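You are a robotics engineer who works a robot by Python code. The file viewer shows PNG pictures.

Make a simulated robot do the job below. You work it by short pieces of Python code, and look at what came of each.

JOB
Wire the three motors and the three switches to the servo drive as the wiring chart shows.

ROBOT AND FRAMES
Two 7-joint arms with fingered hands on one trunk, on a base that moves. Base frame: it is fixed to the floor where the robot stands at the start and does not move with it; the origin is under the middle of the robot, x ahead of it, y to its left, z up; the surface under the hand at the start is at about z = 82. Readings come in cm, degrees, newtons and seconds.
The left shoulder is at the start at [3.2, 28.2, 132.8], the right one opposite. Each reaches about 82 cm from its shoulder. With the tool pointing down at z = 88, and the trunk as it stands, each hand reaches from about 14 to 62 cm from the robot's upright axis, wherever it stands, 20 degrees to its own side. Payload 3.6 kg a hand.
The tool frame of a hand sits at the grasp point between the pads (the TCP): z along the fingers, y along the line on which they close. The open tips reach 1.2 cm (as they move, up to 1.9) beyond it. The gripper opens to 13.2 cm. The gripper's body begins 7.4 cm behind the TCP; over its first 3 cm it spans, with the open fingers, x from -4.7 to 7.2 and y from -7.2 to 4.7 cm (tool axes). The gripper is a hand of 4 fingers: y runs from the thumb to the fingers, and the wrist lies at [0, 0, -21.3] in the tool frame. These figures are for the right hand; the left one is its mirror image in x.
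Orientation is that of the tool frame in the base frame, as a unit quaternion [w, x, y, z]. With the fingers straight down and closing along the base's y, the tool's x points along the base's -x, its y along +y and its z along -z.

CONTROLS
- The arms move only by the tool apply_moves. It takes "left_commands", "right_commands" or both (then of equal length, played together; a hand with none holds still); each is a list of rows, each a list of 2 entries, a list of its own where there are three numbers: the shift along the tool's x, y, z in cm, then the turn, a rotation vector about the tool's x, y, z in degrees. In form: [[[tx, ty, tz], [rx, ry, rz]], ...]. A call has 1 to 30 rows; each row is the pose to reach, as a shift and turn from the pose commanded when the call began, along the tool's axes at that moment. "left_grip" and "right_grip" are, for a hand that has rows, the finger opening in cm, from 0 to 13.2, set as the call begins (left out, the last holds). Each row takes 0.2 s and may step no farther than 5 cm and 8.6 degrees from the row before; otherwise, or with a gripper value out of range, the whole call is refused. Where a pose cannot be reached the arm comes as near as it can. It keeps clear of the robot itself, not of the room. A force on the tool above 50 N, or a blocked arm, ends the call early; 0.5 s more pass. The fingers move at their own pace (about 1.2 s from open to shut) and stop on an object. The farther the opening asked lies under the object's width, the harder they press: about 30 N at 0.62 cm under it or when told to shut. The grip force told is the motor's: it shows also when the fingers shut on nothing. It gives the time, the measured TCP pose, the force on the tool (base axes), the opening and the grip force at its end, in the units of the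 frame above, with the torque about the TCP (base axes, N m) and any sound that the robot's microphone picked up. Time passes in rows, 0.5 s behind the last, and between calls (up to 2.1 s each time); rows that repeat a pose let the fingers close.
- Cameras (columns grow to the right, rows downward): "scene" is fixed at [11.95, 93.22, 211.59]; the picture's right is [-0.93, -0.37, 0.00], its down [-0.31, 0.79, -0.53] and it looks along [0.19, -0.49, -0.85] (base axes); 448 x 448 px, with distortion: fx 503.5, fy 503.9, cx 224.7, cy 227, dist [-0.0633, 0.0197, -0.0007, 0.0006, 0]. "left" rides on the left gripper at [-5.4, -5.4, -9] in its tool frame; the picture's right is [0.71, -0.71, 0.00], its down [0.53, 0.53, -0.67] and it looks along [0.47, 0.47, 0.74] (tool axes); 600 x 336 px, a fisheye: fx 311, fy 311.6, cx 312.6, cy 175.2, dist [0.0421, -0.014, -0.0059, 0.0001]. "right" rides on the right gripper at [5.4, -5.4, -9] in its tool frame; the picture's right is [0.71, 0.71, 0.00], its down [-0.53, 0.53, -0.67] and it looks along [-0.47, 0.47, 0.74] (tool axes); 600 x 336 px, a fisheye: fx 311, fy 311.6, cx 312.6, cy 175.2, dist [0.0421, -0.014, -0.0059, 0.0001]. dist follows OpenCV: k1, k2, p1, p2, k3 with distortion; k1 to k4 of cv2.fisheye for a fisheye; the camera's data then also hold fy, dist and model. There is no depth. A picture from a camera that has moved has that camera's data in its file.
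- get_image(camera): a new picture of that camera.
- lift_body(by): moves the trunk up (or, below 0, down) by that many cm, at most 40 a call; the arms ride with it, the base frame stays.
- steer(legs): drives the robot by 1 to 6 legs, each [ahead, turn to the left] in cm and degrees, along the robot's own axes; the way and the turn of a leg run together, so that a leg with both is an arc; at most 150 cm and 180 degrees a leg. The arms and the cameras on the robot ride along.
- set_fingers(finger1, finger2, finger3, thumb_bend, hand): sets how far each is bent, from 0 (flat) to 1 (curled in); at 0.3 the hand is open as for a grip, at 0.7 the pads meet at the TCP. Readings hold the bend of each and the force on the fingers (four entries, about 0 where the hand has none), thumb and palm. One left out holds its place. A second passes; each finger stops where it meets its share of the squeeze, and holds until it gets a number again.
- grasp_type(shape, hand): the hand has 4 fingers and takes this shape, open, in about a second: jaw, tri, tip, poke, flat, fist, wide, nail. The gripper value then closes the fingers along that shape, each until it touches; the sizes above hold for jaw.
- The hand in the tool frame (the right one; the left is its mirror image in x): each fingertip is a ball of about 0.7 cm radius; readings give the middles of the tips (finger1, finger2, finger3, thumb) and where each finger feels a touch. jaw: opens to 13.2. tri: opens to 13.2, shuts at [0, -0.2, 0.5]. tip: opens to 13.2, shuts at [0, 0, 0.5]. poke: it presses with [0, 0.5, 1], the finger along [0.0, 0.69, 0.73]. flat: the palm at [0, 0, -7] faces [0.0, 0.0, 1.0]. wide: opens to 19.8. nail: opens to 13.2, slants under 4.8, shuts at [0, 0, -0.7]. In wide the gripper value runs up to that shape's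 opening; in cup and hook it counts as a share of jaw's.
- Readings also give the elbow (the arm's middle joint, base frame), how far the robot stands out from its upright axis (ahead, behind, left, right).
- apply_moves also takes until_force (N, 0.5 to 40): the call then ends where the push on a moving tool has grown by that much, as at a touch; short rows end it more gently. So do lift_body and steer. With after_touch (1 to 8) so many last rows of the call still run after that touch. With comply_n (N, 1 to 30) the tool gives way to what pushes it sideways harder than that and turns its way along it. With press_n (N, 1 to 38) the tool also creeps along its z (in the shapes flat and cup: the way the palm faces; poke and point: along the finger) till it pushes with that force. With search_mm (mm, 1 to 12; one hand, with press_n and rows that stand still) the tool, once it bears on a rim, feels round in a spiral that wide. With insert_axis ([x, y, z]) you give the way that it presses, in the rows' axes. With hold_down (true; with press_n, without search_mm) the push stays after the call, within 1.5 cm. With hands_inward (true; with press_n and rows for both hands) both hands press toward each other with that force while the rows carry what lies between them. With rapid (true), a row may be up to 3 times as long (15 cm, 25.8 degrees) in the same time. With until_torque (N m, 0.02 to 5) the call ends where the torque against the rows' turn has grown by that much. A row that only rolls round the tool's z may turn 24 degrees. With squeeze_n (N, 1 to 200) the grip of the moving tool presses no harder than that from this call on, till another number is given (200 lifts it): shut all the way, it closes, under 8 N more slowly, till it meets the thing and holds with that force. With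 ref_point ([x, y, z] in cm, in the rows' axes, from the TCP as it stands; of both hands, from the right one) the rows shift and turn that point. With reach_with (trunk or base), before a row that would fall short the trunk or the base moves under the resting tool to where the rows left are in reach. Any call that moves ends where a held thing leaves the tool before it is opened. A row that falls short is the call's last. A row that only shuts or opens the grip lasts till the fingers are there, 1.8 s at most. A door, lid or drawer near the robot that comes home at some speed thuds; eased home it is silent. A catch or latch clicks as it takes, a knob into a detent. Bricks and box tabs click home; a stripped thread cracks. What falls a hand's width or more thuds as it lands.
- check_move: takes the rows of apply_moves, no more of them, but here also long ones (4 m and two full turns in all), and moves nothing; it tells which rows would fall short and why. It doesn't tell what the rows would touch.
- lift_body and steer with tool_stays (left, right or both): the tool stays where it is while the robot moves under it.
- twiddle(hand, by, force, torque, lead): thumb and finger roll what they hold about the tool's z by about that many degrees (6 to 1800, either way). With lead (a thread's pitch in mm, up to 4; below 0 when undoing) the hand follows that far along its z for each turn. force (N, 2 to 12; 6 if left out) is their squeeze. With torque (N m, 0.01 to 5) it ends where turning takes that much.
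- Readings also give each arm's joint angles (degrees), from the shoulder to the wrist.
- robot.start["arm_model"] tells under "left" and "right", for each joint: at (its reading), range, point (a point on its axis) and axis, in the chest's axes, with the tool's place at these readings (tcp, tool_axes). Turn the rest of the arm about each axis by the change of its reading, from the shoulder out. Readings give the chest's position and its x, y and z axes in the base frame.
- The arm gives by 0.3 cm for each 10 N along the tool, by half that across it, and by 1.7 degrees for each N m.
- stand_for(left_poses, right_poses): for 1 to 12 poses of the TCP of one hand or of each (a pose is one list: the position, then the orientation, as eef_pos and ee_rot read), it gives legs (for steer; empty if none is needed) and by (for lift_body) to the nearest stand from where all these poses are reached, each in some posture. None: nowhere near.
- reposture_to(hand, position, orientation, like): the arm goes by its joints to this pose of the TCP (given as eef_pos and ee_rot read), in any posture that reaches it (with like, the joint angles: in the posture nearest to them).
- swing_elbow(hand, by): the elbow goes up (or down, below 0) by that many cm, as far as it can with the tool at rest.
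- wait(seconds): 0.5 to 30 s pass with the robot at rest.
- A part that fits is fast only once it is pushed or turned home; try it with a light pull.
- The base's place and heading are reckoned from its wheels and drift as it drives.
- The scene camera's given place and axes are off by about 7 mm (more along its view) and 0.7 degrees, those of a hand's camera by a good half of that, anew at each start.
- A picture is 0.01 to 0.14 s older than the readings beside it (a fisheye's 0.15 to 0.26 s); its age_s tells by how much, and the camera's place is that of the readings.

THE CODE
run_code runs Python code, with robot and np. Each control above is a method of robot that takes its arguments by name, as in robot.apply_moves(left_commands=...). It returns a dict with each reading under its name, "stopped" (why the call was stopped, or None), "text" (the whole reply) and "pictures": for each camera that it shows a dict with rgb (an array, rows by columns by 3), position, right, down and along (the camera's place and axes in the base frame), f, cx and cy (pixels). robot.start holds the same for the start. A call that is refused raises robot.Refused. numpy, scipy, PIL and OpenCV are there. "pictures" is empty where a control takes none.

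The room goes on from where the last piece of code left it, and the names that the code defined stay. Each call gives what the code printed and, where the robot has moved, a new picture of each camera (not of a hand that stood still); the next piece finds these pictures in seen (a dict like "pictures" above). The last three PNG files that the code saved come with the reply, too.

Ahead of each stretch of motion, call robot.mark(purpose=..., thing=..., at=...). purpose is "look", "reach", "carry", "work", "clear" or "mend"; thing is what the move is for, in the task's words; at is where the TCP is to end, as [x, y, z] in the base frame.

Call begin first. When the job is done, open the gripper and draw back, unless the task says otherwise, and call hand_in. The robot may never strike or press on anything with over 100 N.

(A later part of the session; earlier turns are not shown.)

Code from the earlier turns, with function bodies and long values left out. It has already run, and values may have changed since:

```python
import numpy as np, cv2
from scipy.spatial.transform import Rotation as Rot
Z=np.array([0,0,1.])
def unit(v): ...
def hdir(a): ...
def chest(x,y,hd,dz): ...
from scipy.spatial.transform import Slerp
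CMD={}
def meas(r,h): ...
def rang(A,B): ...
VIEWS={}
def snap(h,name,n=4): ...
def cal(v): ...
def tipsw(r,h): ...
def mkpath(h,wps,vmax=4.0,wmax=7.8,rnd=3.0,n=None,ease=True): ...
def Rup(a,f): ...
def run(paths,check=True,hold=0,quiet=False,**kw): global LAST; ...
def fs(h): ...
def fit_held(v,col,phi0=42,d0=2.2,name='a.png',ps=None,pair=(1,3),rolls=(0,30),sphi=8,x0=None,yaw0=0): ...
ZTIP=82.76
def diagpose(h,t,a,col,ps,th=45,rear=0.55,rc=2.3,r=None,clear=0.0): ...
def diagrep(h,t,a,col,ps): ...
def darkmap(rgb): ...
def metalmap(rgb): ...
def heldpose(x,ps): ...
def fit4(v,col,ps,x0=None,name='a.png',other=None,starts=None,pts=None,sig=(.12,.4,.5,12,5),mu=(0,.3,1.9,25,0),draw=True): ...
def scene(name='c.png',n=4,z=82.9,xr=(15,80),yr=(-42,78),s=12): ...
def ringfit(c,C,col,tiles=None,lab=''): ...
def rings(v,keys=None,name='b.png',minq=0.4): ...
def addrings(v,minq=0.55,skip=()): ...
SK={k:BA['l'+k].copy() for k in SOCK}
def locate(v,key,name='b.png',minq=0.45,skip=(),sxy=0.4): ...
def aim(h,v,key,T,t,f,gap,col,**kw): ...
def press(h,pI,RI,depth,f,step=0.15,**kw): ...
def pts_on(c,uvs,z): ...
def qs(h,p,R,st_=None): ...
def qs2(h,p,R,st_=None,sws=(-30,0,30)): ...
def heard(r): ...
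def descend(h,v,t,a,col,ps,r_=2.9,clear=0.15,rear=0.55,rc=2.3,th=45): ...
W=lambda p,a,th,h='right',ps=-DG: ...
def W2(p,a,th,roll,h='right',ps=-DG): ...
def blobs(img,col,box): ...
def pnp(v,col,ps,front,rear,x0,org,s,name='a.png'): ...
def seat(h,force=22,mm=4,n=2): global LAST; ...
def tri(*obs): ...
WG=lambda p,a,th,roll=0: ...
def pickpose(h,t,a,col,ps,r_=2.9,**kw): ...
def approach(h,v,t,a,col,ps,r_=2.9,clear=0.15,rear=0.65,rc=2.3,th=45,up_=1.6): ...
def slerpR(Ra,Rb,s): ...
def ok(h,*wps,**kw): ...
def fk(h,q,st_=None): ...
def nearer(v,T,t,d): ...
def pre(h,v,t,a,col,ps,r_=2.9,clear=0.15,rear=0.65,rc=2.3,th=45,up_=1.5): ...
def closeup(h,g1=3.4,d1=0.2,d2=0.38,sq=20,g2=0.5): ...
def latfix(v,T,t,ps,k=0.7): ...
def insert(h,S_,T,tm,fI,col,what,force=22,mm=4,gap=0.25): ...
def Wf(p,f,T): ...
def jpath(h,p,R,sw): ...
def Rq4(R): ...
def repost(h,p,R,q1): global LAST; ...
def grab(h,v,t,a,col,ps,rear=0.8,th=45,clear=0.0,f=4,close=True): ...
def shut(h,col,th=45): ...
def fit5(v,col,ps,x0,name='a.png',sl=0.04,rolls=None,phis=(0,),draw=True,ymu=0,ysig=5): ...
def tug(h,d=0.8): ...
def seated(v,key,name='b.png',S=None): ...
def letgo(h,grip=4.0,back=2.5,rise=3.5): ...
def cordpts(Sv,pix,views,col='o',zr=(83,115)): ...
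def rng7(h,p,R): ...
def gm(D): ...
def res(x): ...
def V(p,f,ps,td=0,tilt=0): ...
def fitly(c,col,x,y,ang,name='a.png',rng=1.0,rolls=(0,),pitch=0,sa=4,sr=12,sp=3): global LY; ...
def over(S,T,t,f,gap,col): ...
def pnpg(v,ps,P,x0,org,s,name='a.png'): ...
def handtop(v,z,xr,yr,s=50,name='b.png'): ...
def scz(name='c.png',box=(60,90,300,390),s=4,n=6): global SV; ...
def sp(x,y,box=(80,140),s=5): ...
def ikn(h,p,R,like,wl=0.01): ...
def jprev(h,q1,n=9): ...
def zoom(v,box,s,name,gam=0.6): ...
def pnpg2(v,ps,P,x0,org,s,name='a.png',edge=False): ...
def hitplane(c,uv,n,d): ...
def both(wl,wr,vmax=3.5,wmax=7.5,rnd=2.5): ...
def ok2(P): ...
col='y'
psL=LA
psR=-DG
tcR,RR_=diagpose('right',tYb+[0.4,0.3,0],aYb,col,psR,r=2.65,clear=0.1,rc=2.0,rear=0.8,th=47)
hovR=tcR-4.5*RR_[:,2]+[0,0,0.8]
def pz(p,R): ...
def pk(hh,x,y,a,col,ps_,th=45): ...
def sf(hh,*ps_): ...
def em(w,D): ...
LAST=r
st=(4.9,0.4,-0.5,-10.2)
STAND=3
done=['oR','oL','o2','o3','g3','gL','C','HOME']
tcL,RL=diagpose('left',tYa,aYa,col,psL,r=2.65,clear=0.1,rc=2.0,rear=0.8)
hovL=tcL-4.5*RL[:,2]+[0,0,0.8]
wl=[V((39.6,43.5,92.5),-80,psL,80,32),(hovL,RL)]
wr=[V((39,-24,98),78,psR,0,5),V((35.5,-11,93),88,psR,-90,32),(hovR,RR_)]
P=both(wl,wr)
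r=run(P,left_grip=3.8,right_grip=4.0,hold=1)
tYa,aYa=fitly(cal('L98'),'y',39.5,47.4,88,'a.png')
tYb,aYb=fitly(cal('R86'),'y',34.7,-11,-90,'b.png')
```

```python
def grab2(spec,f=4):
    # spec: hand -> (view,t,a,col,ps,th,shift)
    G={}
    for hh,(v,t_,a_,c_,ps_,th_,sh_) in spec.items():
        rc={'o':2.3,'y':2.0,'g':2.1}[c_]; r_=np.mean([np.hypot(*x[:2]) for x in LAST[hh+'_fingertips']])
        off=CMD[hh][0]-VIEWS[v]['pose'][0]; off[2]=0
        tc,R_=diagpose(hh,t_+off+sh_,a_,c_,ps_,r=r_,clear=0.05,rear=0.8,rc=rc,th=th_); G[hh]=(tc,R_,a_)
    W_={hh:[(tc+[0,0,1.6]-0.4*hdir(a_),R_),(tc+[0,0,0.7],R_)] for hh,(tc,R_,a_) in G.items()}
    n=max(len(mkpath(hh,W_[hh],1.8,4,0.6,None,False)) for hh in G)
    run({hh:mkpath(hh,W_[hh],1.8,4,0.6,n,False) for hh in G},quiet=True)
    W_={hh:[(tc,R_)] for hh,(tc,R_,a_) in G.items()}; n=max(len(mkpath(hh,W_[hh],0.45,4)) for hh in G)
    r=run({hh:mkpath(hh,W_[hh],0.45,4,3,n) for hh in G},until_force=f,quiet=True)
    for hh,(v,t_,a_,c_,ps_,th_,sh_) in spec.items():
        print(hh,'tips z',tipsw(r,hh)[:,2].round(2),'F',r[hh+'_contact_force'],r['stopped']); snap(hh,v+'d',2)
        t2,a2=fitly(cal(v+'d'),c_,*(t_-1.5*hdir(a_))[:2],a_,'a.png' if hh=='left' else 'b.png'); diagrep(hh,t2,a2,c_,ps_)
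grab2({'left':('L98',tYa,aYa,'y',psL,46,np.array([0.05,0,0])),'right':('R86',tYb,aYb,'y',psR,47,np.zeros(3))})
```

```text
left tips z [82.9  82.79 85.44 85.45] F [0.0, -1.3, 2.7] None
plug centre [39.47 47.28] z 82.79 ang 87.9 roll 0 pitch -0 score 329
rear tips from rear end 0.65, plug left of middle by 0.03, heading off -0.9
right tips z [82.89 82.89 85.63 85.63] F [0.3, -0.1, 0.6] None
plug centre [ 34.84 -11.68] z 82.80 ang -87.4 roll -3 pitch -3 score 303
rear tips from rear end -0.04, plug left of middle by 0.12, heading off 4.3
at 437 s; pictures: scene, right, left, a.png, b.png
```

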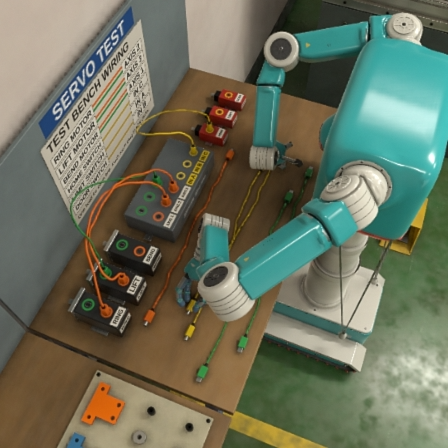

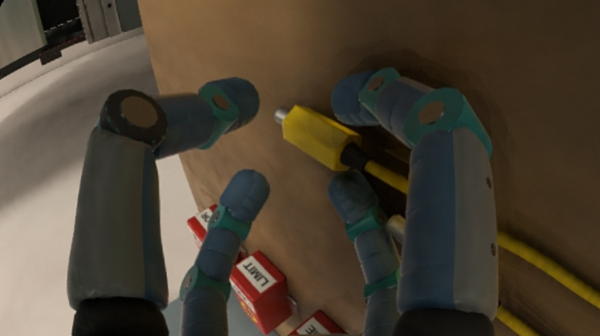

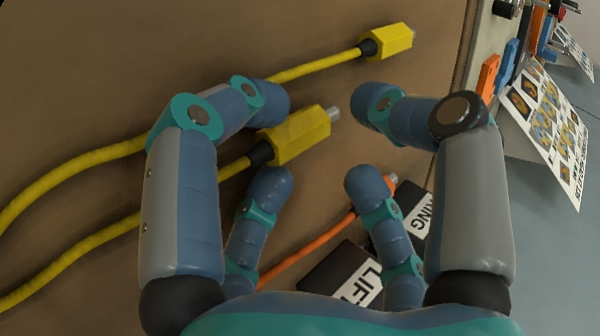

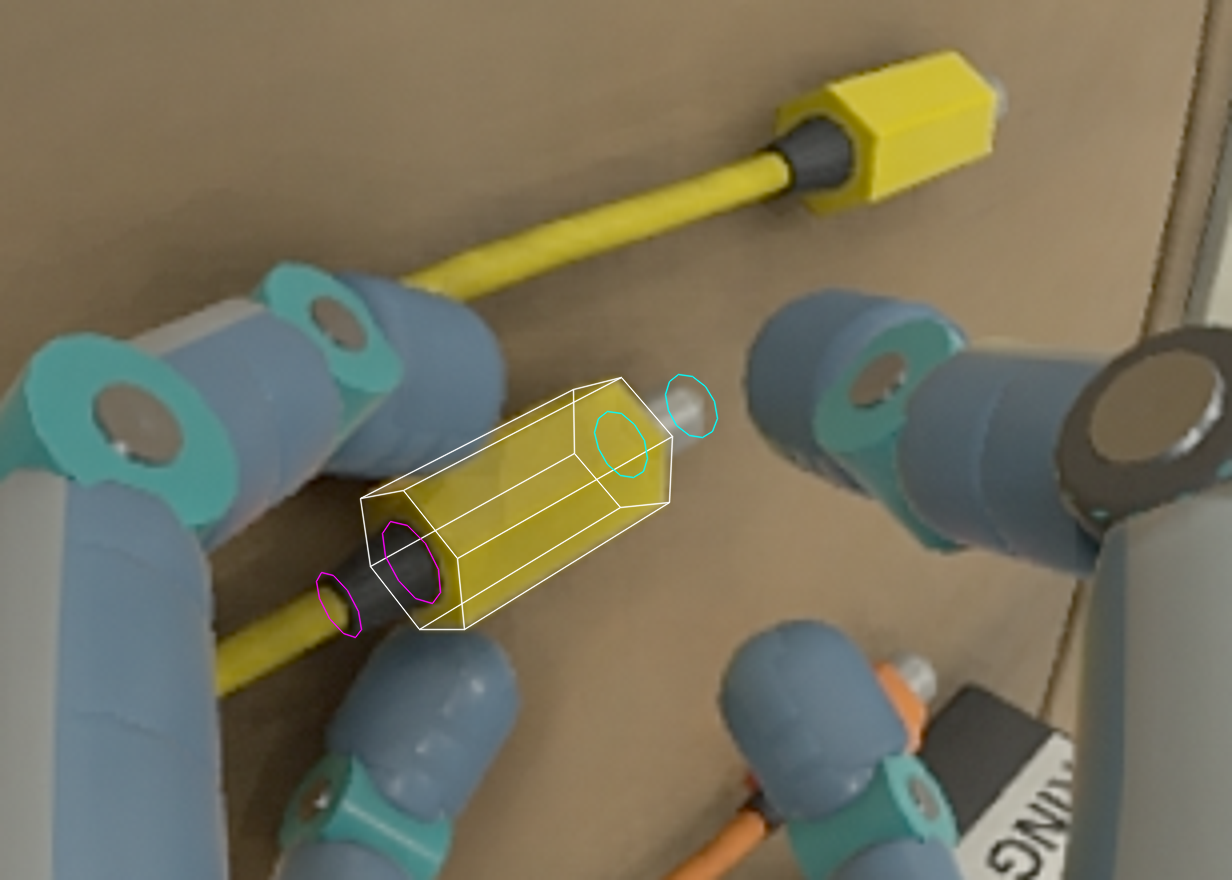

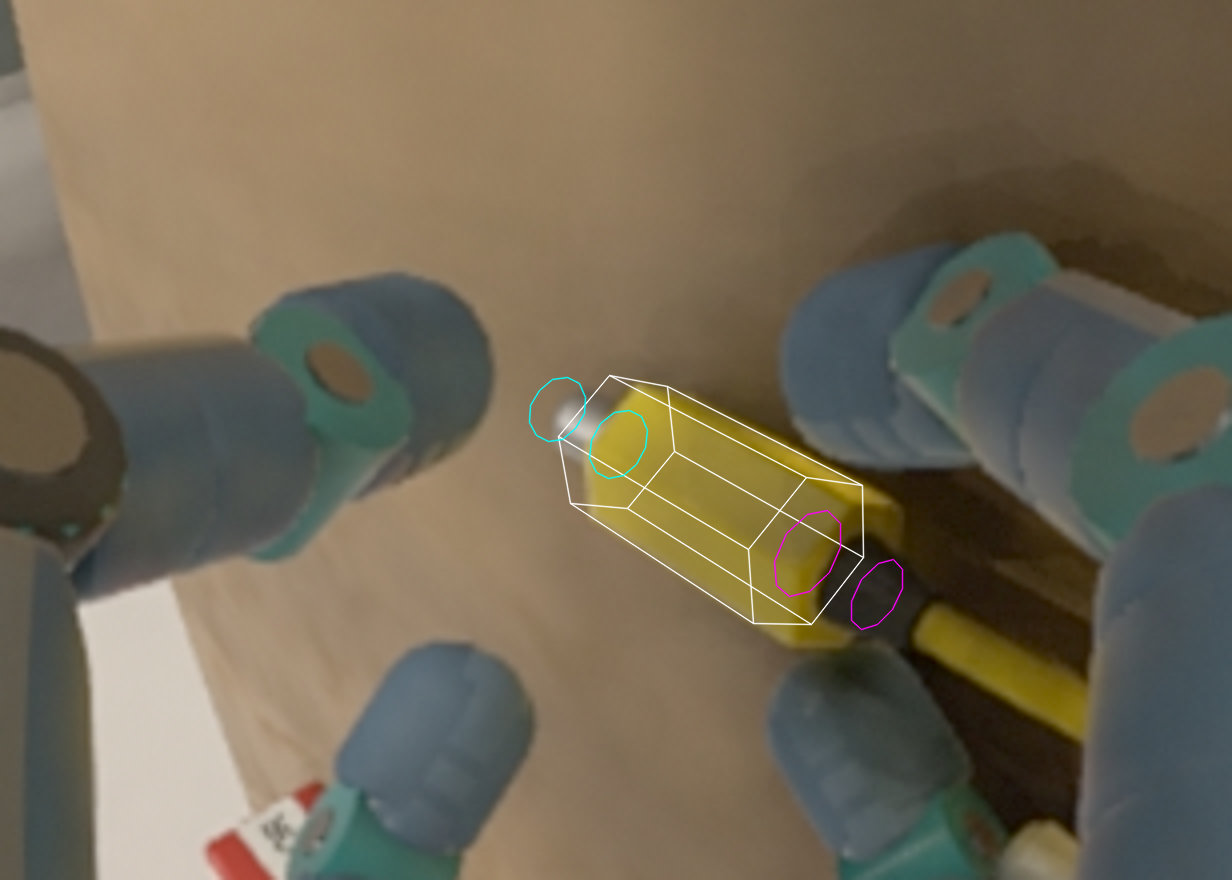

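```python
def shut2(spec):
    P1={};P2={};G={}
    for hh,(c_,th_,fw) in spec.items():
        g1={'o':3.4,'y':2.9,'g':3.1}[c_]; r_=np.mean([np.hypot(*x[:2]) for x in LAST[hh+'_fingertips']])
        dr=(r_-(g1/2+0.65))*np.sin(np.radians(th_))/np.sqrt(2); ex=np.clip(np.sort(tipsw(LAST,hh)[:,2])[:2].mean()-ZTIP,-0.15,0.2)
        p,R=CMD[hh]; d=unit(R[:,2]*[1,1,0])*fw
        P1[hh]=[(p+d-(0.5*dr+0.5*ex)*Z,R),(p+d-(dr+ex)*Z,R)]; G[hh+'_grip']=g1
    run(P1,squeeze_n=20,quiet=True,**G)
    for hh in spec: fs(hh)
    r=run({hh:[CMD[hh]] for hh in spec},quiet=True,**{hh+'_grip':0.5 for hh in spec})
    for hh in spec: fs(hh)
shut2({'left':('y',46,0.1),'right':('y',47,0.35)})
snap('left','L99',2); snap('right','R87',2)
```

```text
t 437.5 bend [0.66, 0.66, 0.76, 0.64] ff [20.9, 20.3, 0.0, 0.0, 0.0, 0.0] tips [[-1.68, 0.03, 0.19], [0.03, 1.57, 0.21], [0.28, 0.01, -0.51], [-0.05, -0.75, -0.18]] touch [[-1.33, 0.43, 0.68], [-0.46, 1.35, 0.67], None, None] F [-0.8, 0.1, 0.3]
t 437.5 bend [0.64, 0.64, 0.68, 0.62] ff [4.5, 4.9, 0.0, 0.1, 0.1, 0.1] tips [[1.79, -0.02, 0.42], [-0.08, 1.84, 0.31], [-1.27, -0.08, 0.18], [-0.02, -1.58, 0.22]] touch [[1.65, 0.35, 0.43], [0.41, 1.62, 0.39], None, None] F [-0.5, 1.3, 0.3]
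t 443.4 bend [0.64, 0.66, 0.74, 0.66] ff [26.3, 25.6, 0.0, 0.1, 0.0, 0.0] tips [[-1.71, 0.01, 0.56], [-0.04, 1.39, 0.33], [0.21, 0.04, -0.26], [0.02, -0.76, 0.18]] touch [[-1.52, 0.24, 0.6], [-0.31, 1.11, 0.47], None, None] F [0.6, -0.6, 1.4]
t 443.4 bend [0.62, 0.69, 0.75, 0.65] ff [22.1, 22.2, 0.2, 0.1, 0.0, 0.0] tips [[2.04, 0.0, 0.44], [0.0, 1.17, 0.14], [-0.29, -0.01, -0.31], [-0.05, -0.77, -0.02]] touch [[1.73, 0.24, 0.54], [0.27, 0.8, 0.53], None, None] F [0.6, 0.1, 0.2]
at 446 s; pictures: scene, right, left
```

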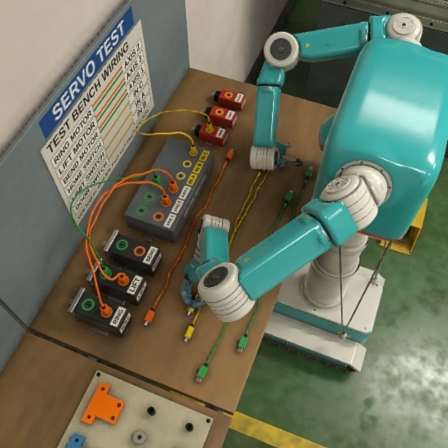

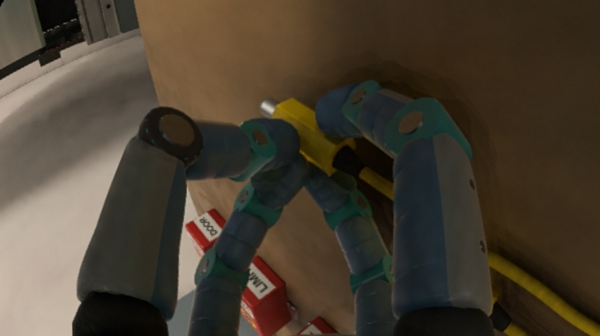

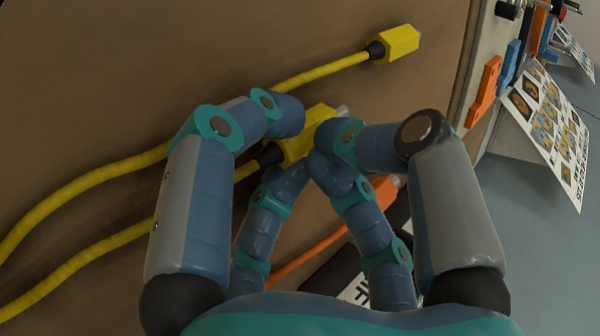

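```python
robot.mark(purpose='carry',thing='yellow lead to DOOR and IN B',at=[57,8,94])
pl,Rl=CMD['left']; pr,Rr=CMD['right']
r=run(both([(pl+[0.4,-1.2,5],Rl)],[(pr+[0.4,0.8,5],Rr)],vmax=1.8)); fs('left'); fs('right')
snap('left','L100'); snap('right','R88')
TL,tL,xL=fit5('L100','y',psL,[0,0.9,1.8,3.8,0,0],phis=(-8,0,8),name='a.png'); TR,tR,xR=fit5('R88','y',psR,[0,0.9,1.8,3.8,0,0],phis=(-8,0,8),name='b.png')
```

```text
left at [39.8  46.03 89.21] err [-0.08  0.12  0.01] ang 0.18 F [0.0, 0.4, -0.1] elbow [27.76, 53.17, 117.15] q [54.3, 68.4, -84.9, 119.6, 47.8, -108.0, 22.8]
right at [ 35.03 -10.38  89.2 ] err [ 0.11 -0.02  0.03] ang 0.07 F [0.1, -0.4, -0.3] elbow [39.42, -17.77, 121.15] q [92.5, 3.3, -109.3, 91.3, 99.8, -98.8, 60.0]
t 449.1 bend [0.64, 0.67, 0.75, 0.66] ff [26.4, 26.0, 0.0, 0.1, 0.0, 0.0] tips [[-1.71, 0.01, 0.56], [-0.04, 1.39, 0.33], [0.21, 0.04, -0.26], [0.02, -0.76, 0.18]] touch [[-1.48, 0.25, 0.66], [-0.31, 1.16, 0.46], None, None] F [0.0, 0.4, -0.1]
t 449.1 bend [0.62, 0.69, 0.75, 0.65] ff [22.1, 22.5, 0.1, 0.1, 0.0, 0.1] tips [[2.04, 0.0, 0.44], [0.0, 1.17, 0.14], [-0.29, -0.01, -0.31], [-0.05, -0.77, -0.02]] touch [[1.7, 0.17, 0.5], [0.3, 0.89, 0.46], None, None] F [0.1, -0.4, -0.3]
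held: phi 43.8 yaw -1.2 roll 37 score 133 pinch lat 0.02 norm 0.23 behind front 2.34 tip [ 0.71 -0.95  3.16]
held: phi 42.3 yaw 3.2 roll 30 score 96 pinch lat -0.01 norm -0.06 behind front 2.36 tip [-0.57 -1.27  2.88]
at 454 s; pictures: scene, right, left, a.png, b.png
```

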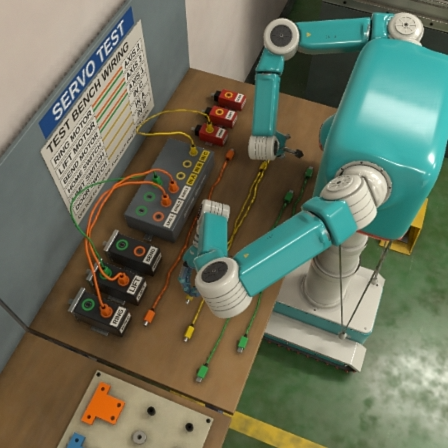

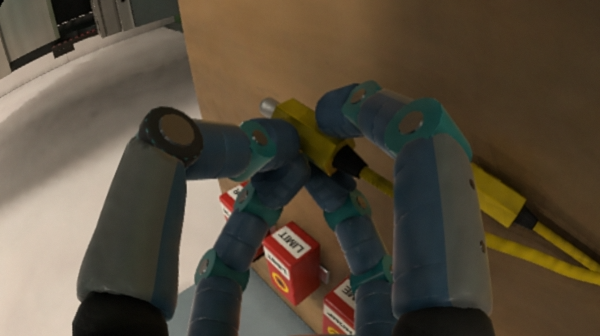

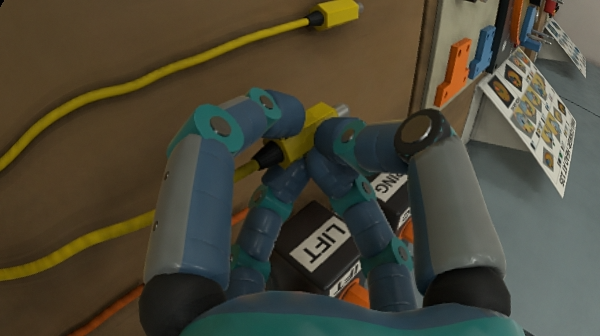

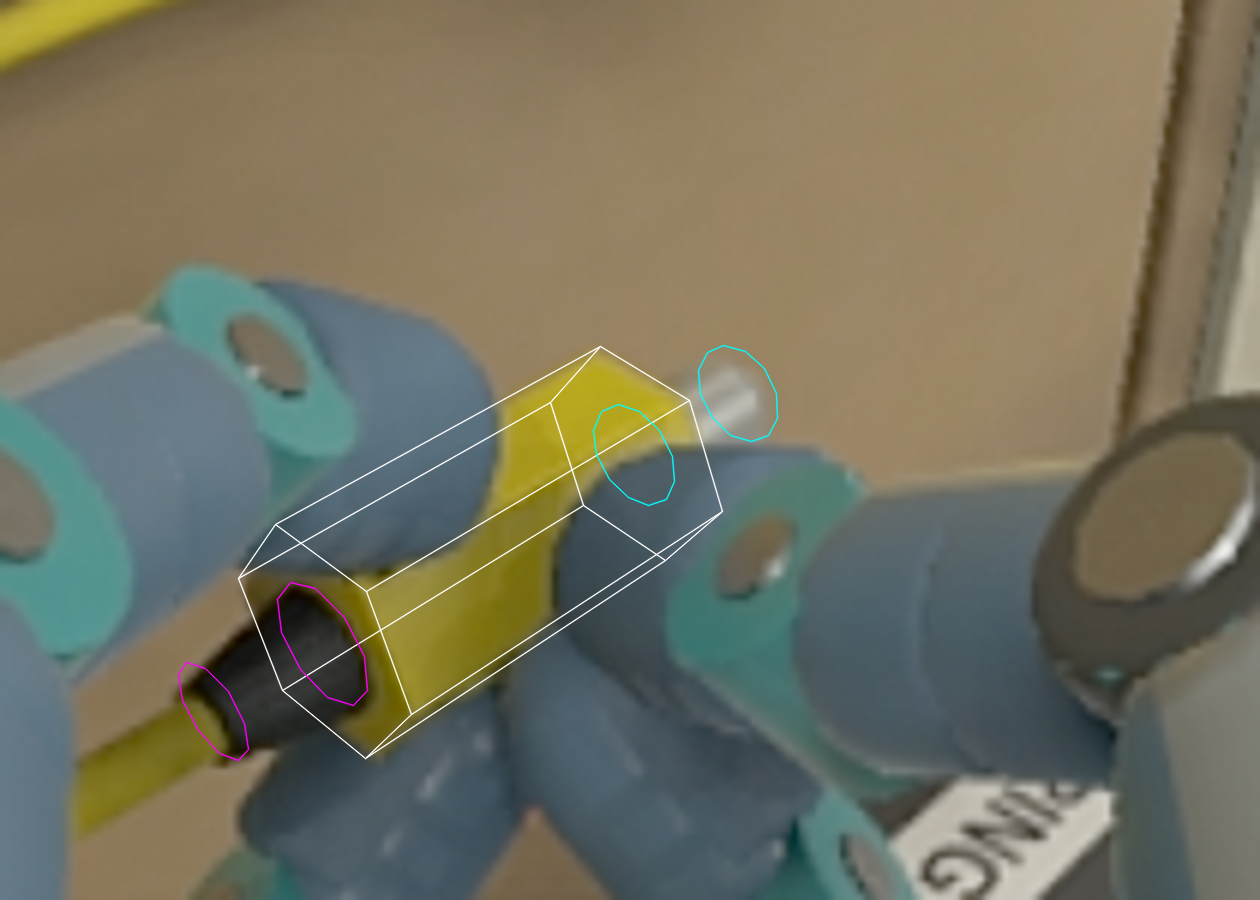

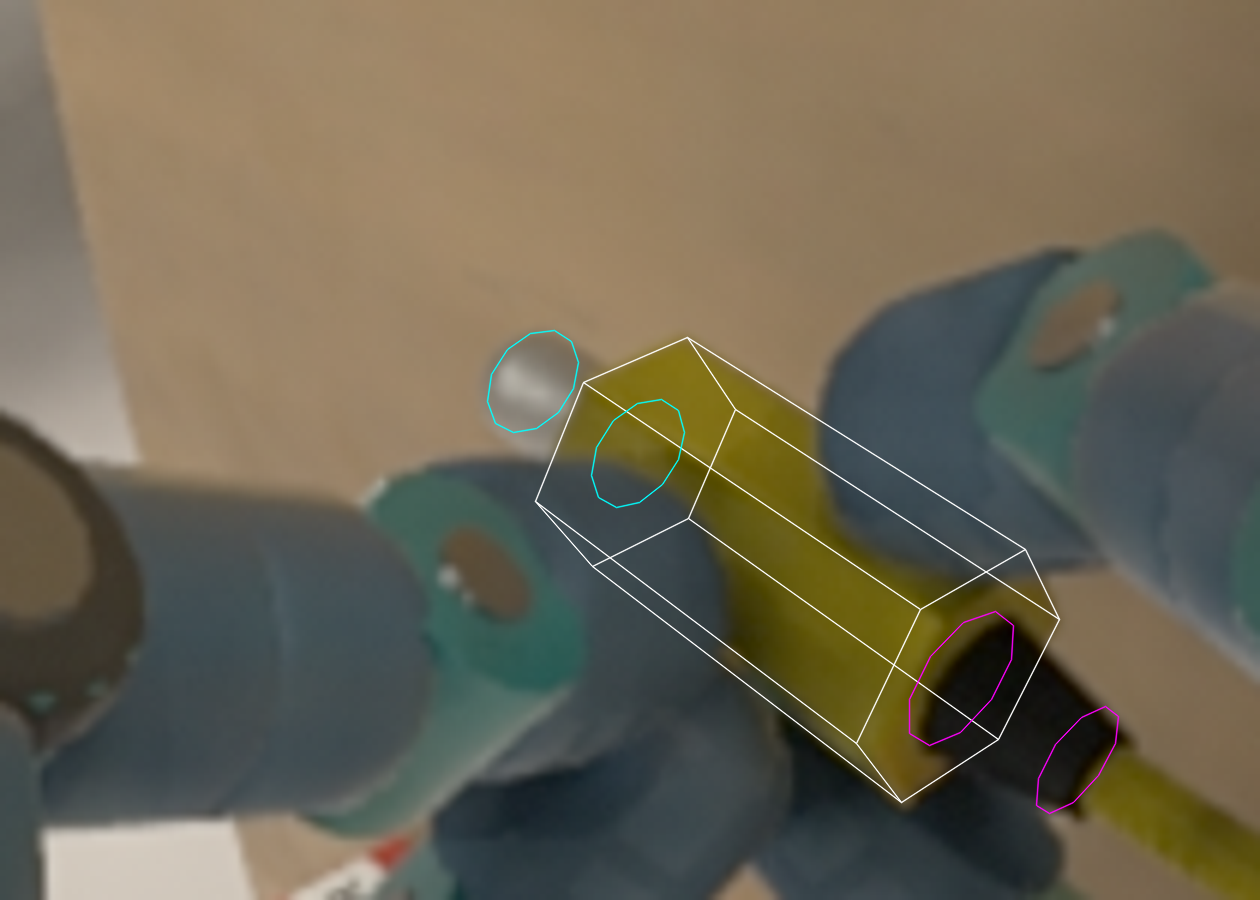

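```python
fL,fR=-8,35
pEL,REL=over(SK['B'],TL,tL,fL,2.0,'y'); pER,RER=over(SK['DOOR'],TR,tR,fR,2.0,'y')
wl=[V((41,36,97),-60,psL,110,10),Wf((46,22,100),-30,TL),Wf((52,9.5,97.5),-12,TL),(pEL,REL)]
wr=[V((39,-16,97),62,psR,-100,10),Wf((46,-24,97),48,TR),Wf((52,-28,94.5),38,TR),(pER,RER)]
def sync(wl,wr,vmax=3.2,wmax=6.5):
    # both hands pass their waypoints at the same time
    W_={'left':[CMD['left']]+list(wl),'right':[CMD['right']]+list(wr)}; m=len(wl)
    c=np.array([max(max(np.linalg.norm(W_[k][i+1][0]-W_[k][i][0])/vmax,rang(W_[k][i][1],W_[k][i+1][1])/wmax) for k in W_) for i in range(m)]); T_=np.r_[0,np.cumsum(c)]
    n=int(np.ceil(T_[-1]+2.3)); w=np.ones(n); w[0]=.5; w[-1]=.06; w[-2]=.35; w[-3]=.8; s=np.cumsum(w)/w.sum()*599; tt_=np.linspace(0,T_[-1],600); k_=max(1,int(min(0.9,c.min()*.9)/T_[-1]*600)); out={}
    def sm(a):
        e=np.r_[2*a[0]-a[k_:0:-1],a,2*a[-1]-a[-2:-k_-2:-1]]; return np.stack([np.convolve(e[:,j],np.ones(2*k_+1)/(2*k_+1),'valid') for j in range(a.shape[1])],1)
    for k in W_:
        pp=np.stack([np.interp(tt_,T_,[x[0][j] for x in W_[k]]) for j in range(3)],1); qq=Slerp(T_,Rot.from_matrix(np.array([x[1] for x in W_[k]])))(np.minimum(tt_,T_[-1])).as_quat()
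        for i in range(1,600):
            if qq[i]@qq[i-1]<0: qq[i]*=-1
        pp=sm(pp); qq=sm(qq); out[k]=[]
        for x in s:
            i=min(int(x),598); f_=x-i; out[k].append((pp[i]*(1-f_)+pp[i+1]*f_,Rot.from_quat(qq[i]*(1-f_)+qq[i+1]*f_).as_matrix()))
    return out
P=sync(wl,wr); print(len(P['left']),ok2(P)); print([round(np.linalg.norm(a_[0]-b_[0])) for a_,b_ in zip(P['left'],P['right'])])
for x in wl: print(rng7('left',*x))
for x in wr: print(rng7('right',*x))
```

```text
26 every row is in reach
[56, 56, 55, 54, 54, 53, 53, 52, 51, 51, 50, 50, 49, 48, 48, 47, 46, 45, 44, 42, 40, 38, 37, 37, 36, 36]
d35 sw -10..50 j7 40..44
d26 sw -40..40 j7 68..146
d35 sw -40..80 j7 -169..163
d41 sw -40..40 j7 101..162
d36 sw -10..80 j7 41..72
d31 sw -40..40 j7 33..113
d36 sw -40..50 j7 34..162
d42 sw -40..50 j7 33..168
at 456 s; pictures: scene
```

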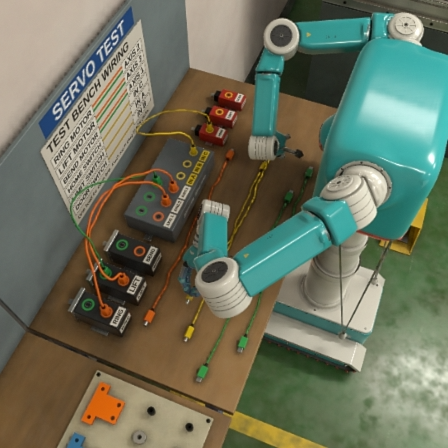

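```python
wl=[V((41,34,97),-60,psL,110,10),Wf((46,21,100),-32,TL),Wf((52,9.5,97.5),-12,TL),(pEL,REL)]
wr=[V((39,-14,97),62,psR,-100,10),Wf((46,-21,97),48,TR),Wf((52,-27.5,94.5),38,TR),(pER,RER)]
P=sync(wl,wr); print(len(P['left']),ok2(P))
robot.mark(purpose='carry',thing='yellow lead to DOOR and IN B',at=pEL.round(1).tolist())
r=run(P,hold=1); fs('left'); fs('right')
snap('left','L101'); snap('right','R89')
TL,tL,xL=fit5('L101','y',psL,xL,phis=(-8,0,8),name='a.png'); TR,tR,xR=fit5('R89','y',psR,xR,phis=(-8,0,8),name='b.png')
_=aim('left','L101','B',TL,tL,fL,0.4,'y',skip=done,name='c.png'); _=aim('right','R89','DOOR',TR,tR,fR,0.4,'y',skip=done,name='c.png')
```

```text
25 every row is in reach
left at [56.3   8.06 94.13] err [-0.14  0.02  0.11] ang 0.40 F [0.0, 0.2, 0.8] elbow [34.1, 37.6, 105.71] q [50.2, 29.6, -60.2, 110.2, 17.0, -85.4, 112.8]
right at [ 57.01 -28.2   90.87] err [-0.06 -0.12 -0.15] ang 0.28 F [0.6, -0.1, 0.0] elbow [27.56, -53.16, 122.39] q [66.9, 72.9, -94.1, 107.4, 47.8, -19.8, 83.2]
t 464.9 bend [0.64, 0.67, 0.75, 0.66] ff [26.6, 26.2, 0.0, 0.1, 0.0, 0.0] tips [[-1.71, 0.01, 0.56], [-0.04, 1.28, 0.39], [0.21, 0.04, -0.26], [0.02, -0.76, 0.18]] touch [[-1.48, 0.23, 0.59], [-0.31, 1.1, 0.53], None, None] F [0.0, 0.2, 0.8]
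t 464.9 bend [0.63, 0.69, 0.75, 0.65] ff [21.3, 21.3, 0.1, 0.0, 0.0, 0.0] tips [[1.9, 0.0, 0.52], [0.0, 1.17, 0.14], [-0.29, -0.01, -0.31], [-0.05, -0.77, -0.02]] touch [[1.66, 0.13, 0.5], [0.32, 0.95, 0.46], None, None] F [0.6, -0.1, 0.0]
held: phi 41.0 yaw 0.9 roll 32 score 140 pinch lat 0.02 norm 0.20 behind front 2.36 tip [ 0.72 -0.84  3.29]
held: phi 45.3 yaw 7.3 roll 29 score 168 pinch lat -0.02 norm 0.05 behind front 2.29 tip [-0.47 -1.43  2.8 ]
B off [0.13 0.39 0.  ] r 1.308 0.915 q 1.00
shift [ 0.16  0.41 -0.04] cost 0.7
tip - socket [-0.13 -0.31  2.11] tilt 3.9 [3.5 1.8]
DOOR off [0.16 0.25 0.  ] r 1.313 0.894 q 0.97
shift [ 0.19  0.25 -0.04] cost 0.4
tip - socket [-0.43 -0.29  1.9 ] tilt 5.1 [-5.   1.2]
at 470 s; pictures: scene, right, left, a.png, b.png, c.png
```

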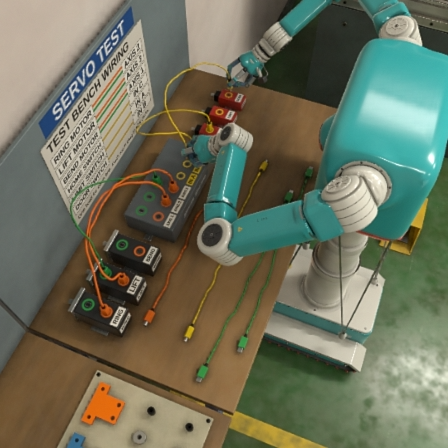

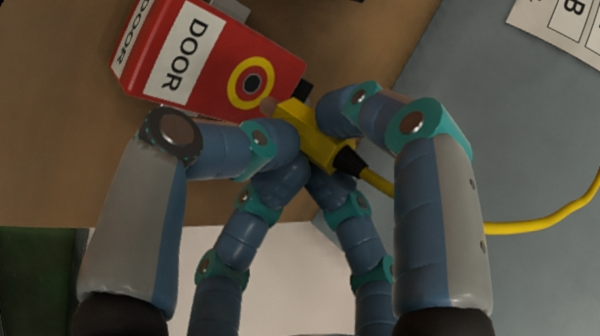

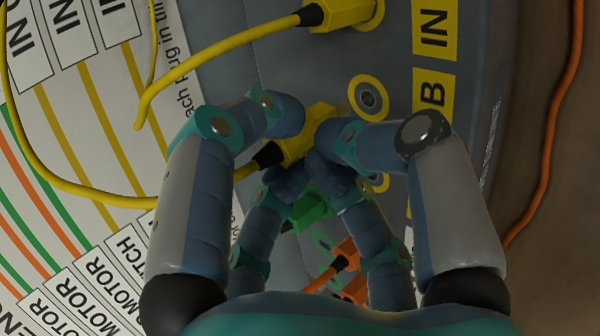

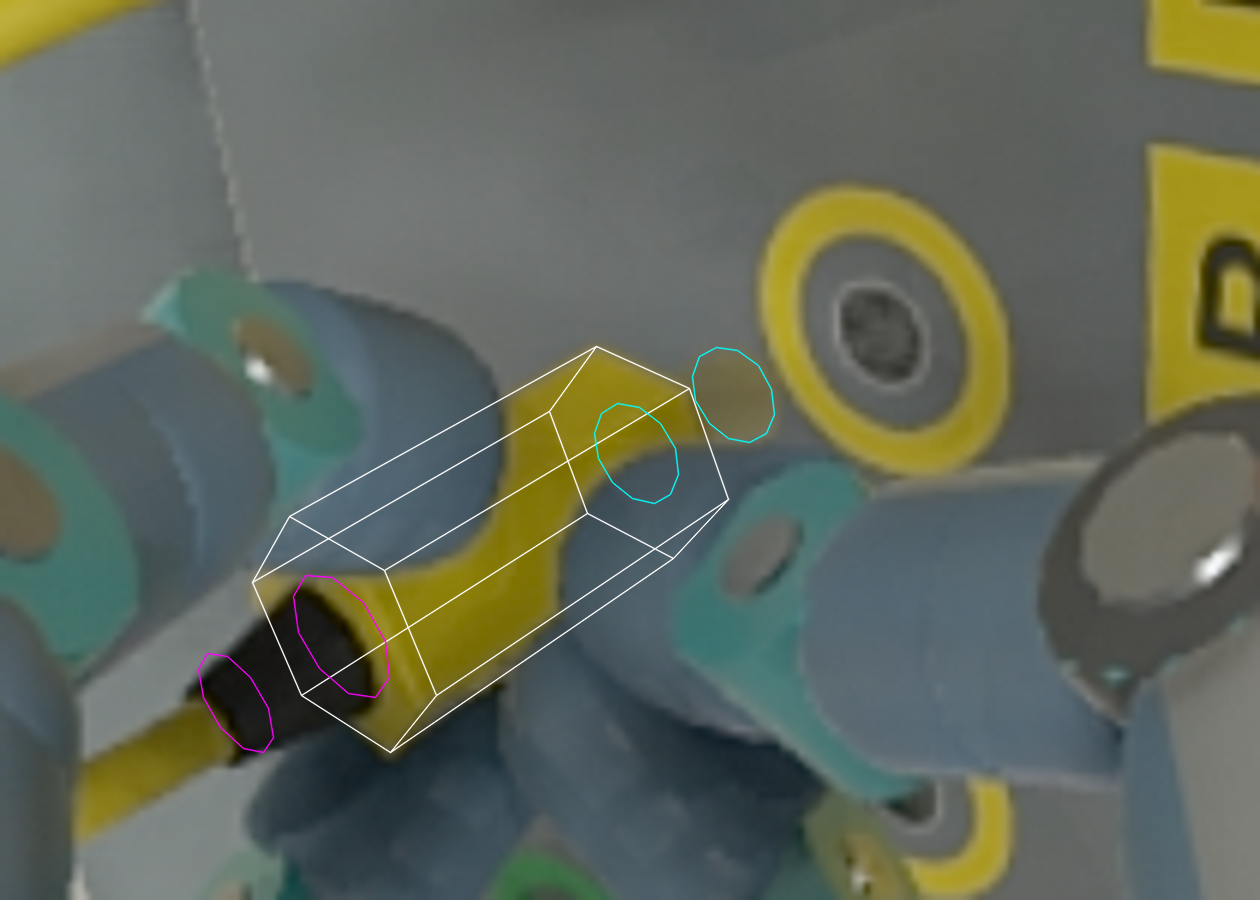

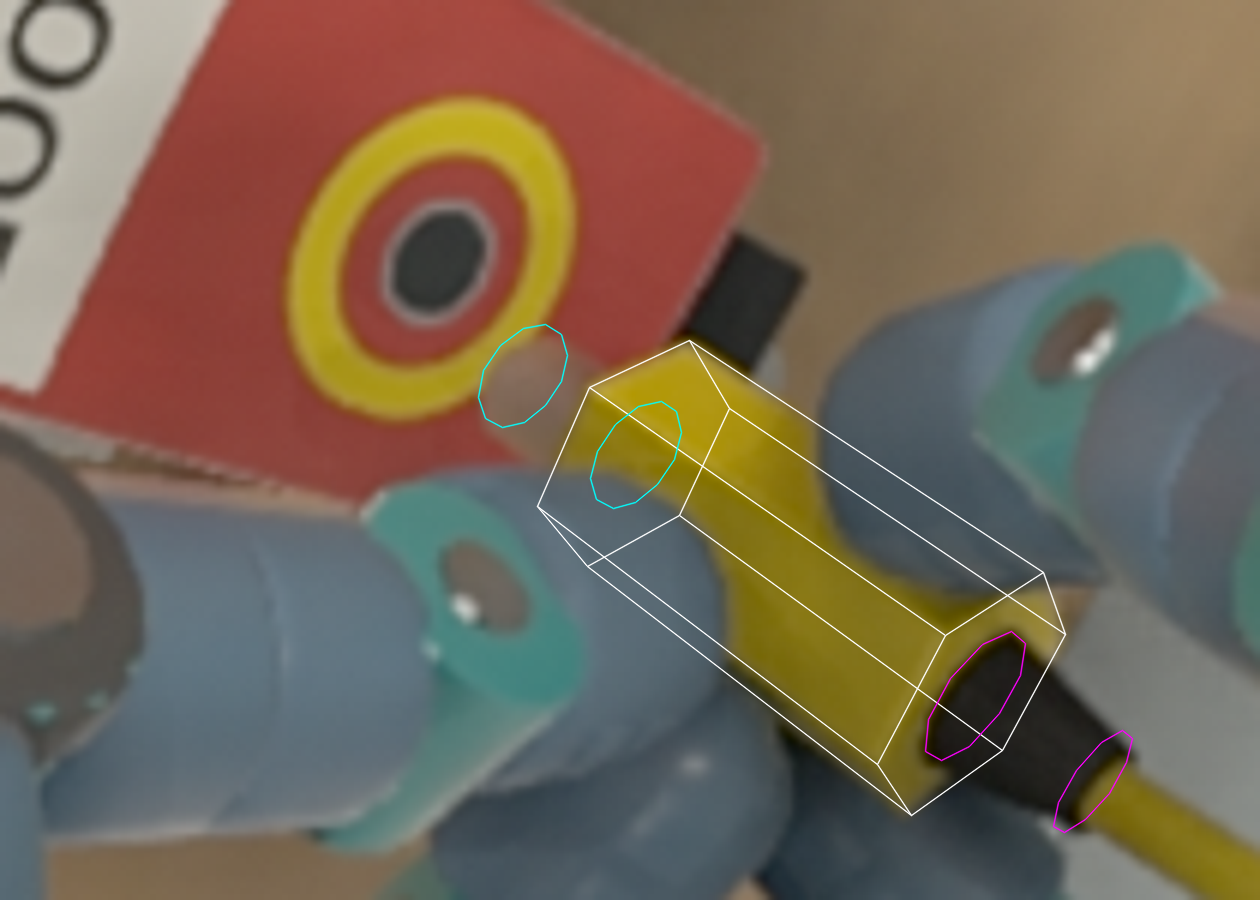

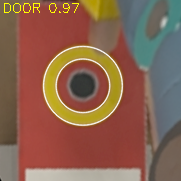

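```python
T0,t0,x0_=fit5('L100','y',psL,xL,phis=(0,),draw=False); xL=(xL+x0_)/2; TL,tL=heldpose(xL,psL)
_,_,SL=aim('left','L101','B',TL,tL,fL,0.4,'y',skip=done,name='c.png'); _,_,SR=aim('right','R89','DOOR',TR,tR,fR,0.4,'y',skip=done,name='c.png')
def lower2(SL,SR,colL='y',colR='y'):
    pl,Rl=over(SL,TL,tL,fL,0.25,colL); pr,Rr=over(SR,TR,tR,fR,0.25,colR)
    W_={'left':[(pl+[0,0,.5],Rl),(pl,Rl)],'right':[(pr+[0,0,.5],Rr),(pr,Rr)]}; n=max(len(mkpath(k,W_[k],0.8,3,0.3)) for k in W_)
    run({k:mkpath(k,W_[k],0.8,3,0.3,n) for k in W_},quiet=True)
robot.mark(purpose='work',thing='yellow plug into IN B',at=over(SL,TL,tL,fL,-1.2,'y')[0].round(1).tolist())
lower2(SL,SR); r=seat('left',22,4)
snap('left','L102',2); seated('L102','B',S=SL,name='a.png')
```

```text
held: phi 43.8 yaw -1.2 roll 37 score 133 pinch lat 0.02 norm 0.23 behind front 2.34 tip [ 0.71 -0.95  3.16]
B off [0.13 0.39 0.  ] r 1.308 0.915 q 1.00
shift [ 0.16  0.41 -0.04] cost 0.7
tip - socket [-0.21 -0.35  2.13] tilt 2.2 [1.9 1. ]
DOOR off [0.16 0.25 0.  ] r 1.313 0.894 q 0.97
shift [ 0.19  0.25 -0.04] cost 0.4
tip - socket [-0.43 -0.29  1.9 ] tilt 5.1 [-5.   1.2]
[56.59  8.24 90.6 ] moved [-0.16 -0.16 -1.64] stopped stopped in row 2 (left hand): it sank and bears again, or is held from two sides; the commanded pose is now the measured one
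t 480.6 bend [0.64, 0.67, 0.75, 0.66] ff [26.6, 24.4, 0.0, 0.0, 0.0, 0.1] tips [[-1.71, 0.01, 0.56], [0.01, 1.46, 0.39], [0.21, 0.04, -0.26], [0.02, -0.76, 0.18]] touch [[-1.51, 0.18, 0.6], [-0.34, 1.12, 0.68], None, None] F [-0.4, 0.3, 3.3]
HEARD heard: snap
B gap under the plug -0.45 [ 0.12 -0.13] score 115
at 482 s; pictures: scene, right, left, c.png, a.png
```

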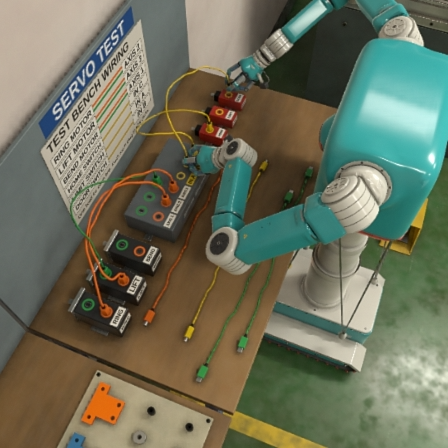

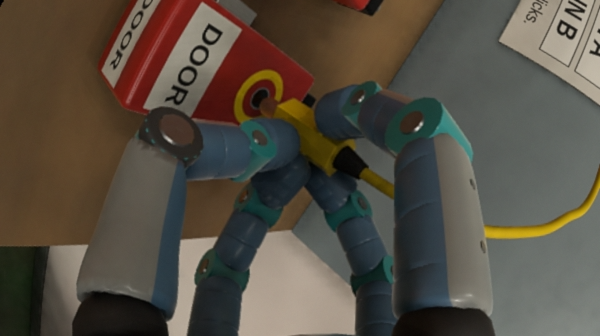

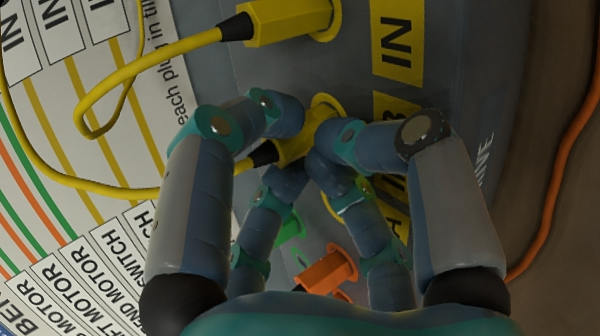

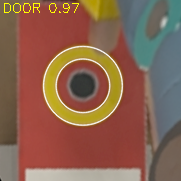

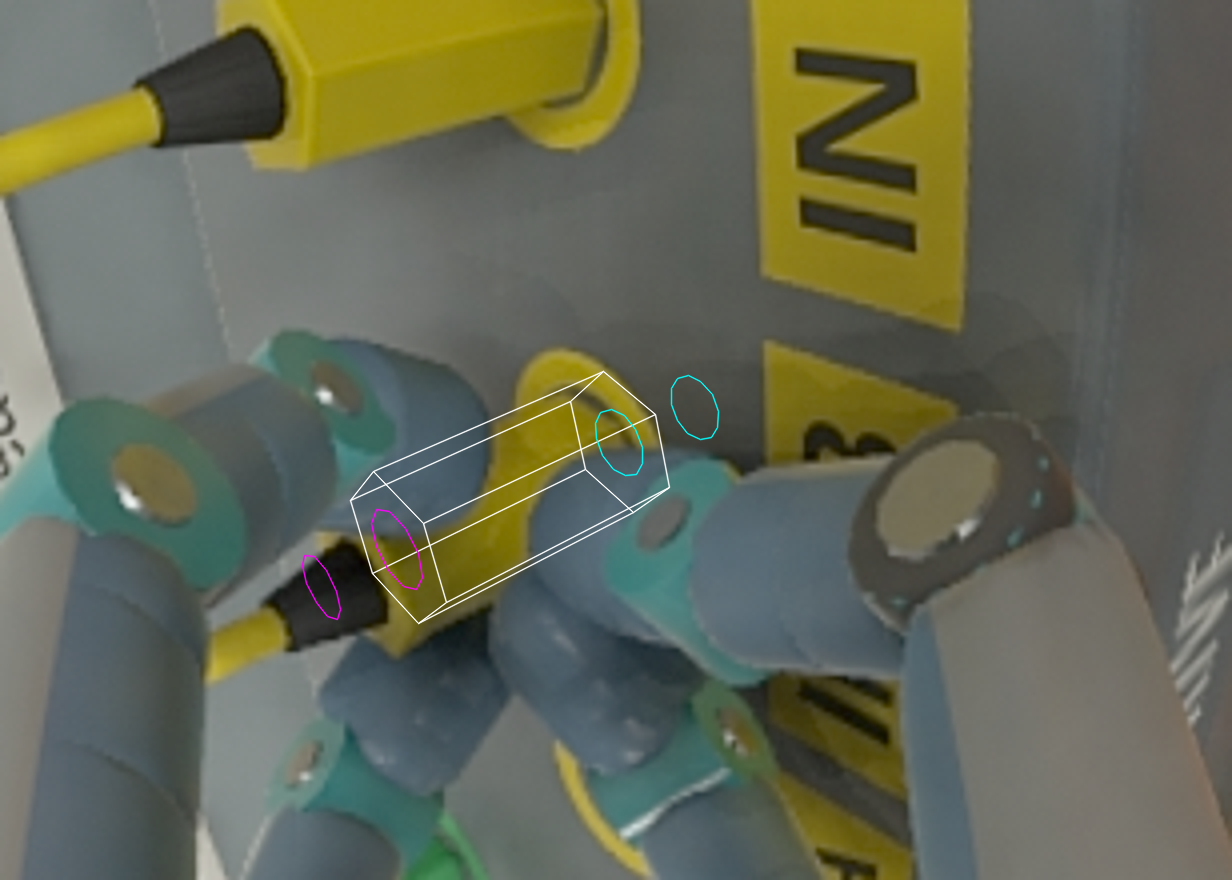

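```python
robot.mark(purpose='work',thing='yellow plug into the DOOR switch',at=over(SR,TR,tR,fR,-1.2,'y')[0].round(1).tolist())
r=seat('right',22,4); snap('right','R90',2); zoom('R90',(220,60,400,210),6,'a.png',gam=0.8)
```

```text
[ 57.36 -27.83  87.57] moved [ 0.02  0.01 -1.73] stopped stopped in row 2 (right hand): it sank and bears again, or is held from two sides; the commanded pose is now the measured one
t 488.9 bend [0.63, 0.69, 0.75, 0.65] ff [20.7, 20.6, 0.1, 0.0, 0.0, 0.0] tips [[1.96, 0.03, 0.36], [0.0, 1.17, 0.14], [-0.29, -0.01, -0.31], [-0.01, -0.76, -0.08]] touch [[1.77, 0.23, 0.49], [0.34, 0.99, 0.5], None, None] F [-3.1, -0.7, 4.4]
HEARD heard: snap
at 490 s; pictures: scene, right, a.png
```

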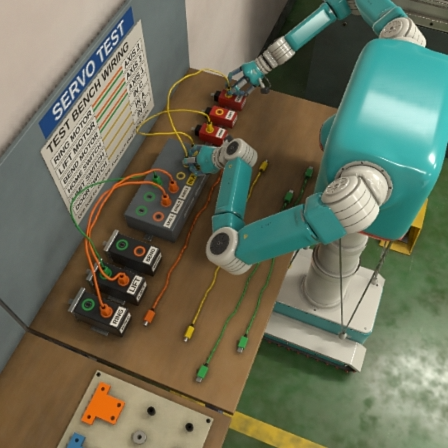

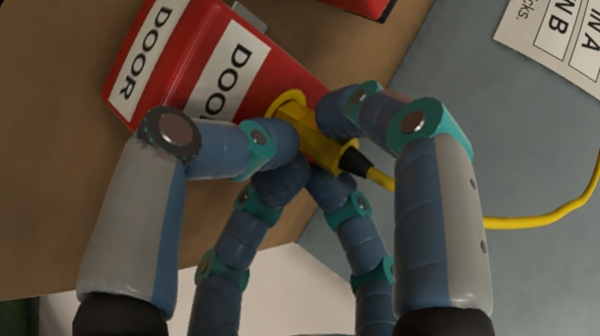

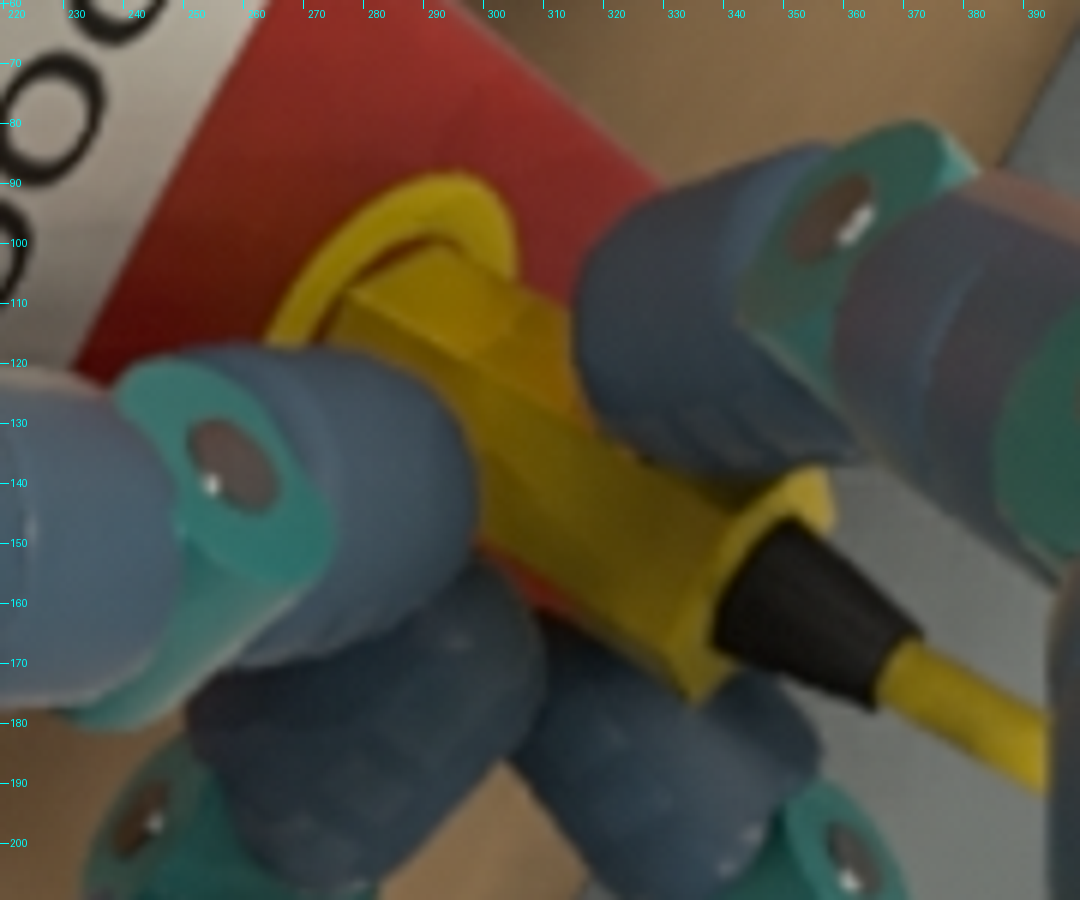

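```python
done+=['B','DOOR']
SV=scene('c.png'); tYa,aYa=fitly(SV,'y',37.1,54.3,88,'a.png'); tYb,aYb=fitly(SV,'y',37,-4.8,-95,'b.png')
tcL,RL=diagpose('left',tYa+[0.1,0,0],aYa,col,psL,r=2.65,clear=0.1,rc=2.0,rear=0.8); hovL=tcL-4.5*RL[:,2]+[0,0,0.8]
tcR,RR_=diagpose('right',tYb+[0.25,0.1,0],aYb,col,psR,r=2.65,clear=0.1,rc=2.0,rear=0.8,th=45); hovR=tcR-4.5*RR_[:,2]+[0,0,0.8]
def outw(hh,back=3.5,rise=3.0):
    p,R=CMD[hh]; fd=unit(R[:,2]*[1,1,0]); return [(p+[0,0,1.0]-0.6*fd,R),(p+[0,0,0.8+rise]-back*fd,R)]
wl=outw('left')+[V((46,22,98),-35,psL,0,22),V((39,43,96),-75,psL,70,22),(hovL,RL)]
wr=outw('right')+[V((46,-24,96),55,psR,40,15),V((39,-8,93.5),82,psR,-90,25),(hovR,RR_)]
P=sync(wl,wr,3.8,7.5); print(len(P['left']),ok2(P))
```

```text
plug centre [37.07 54.71] z 82.79 ang 87.7 roll 1 pitch -0 score 227
plug centre [36.91 -4.8 ] z 82.81 ang -97.7 roll 3 pitch 0 score 192
20 right hand would fall short: row 19, 20, 21 (row 19: the arm would meet the robot's body; short by 0.7 cm and 2.0 degrees; the last pose is in reach with the trunk moved by -30.0 cm; with reach_with t
at 496 s; pictures: scene, c.png, a.png, b.png
```

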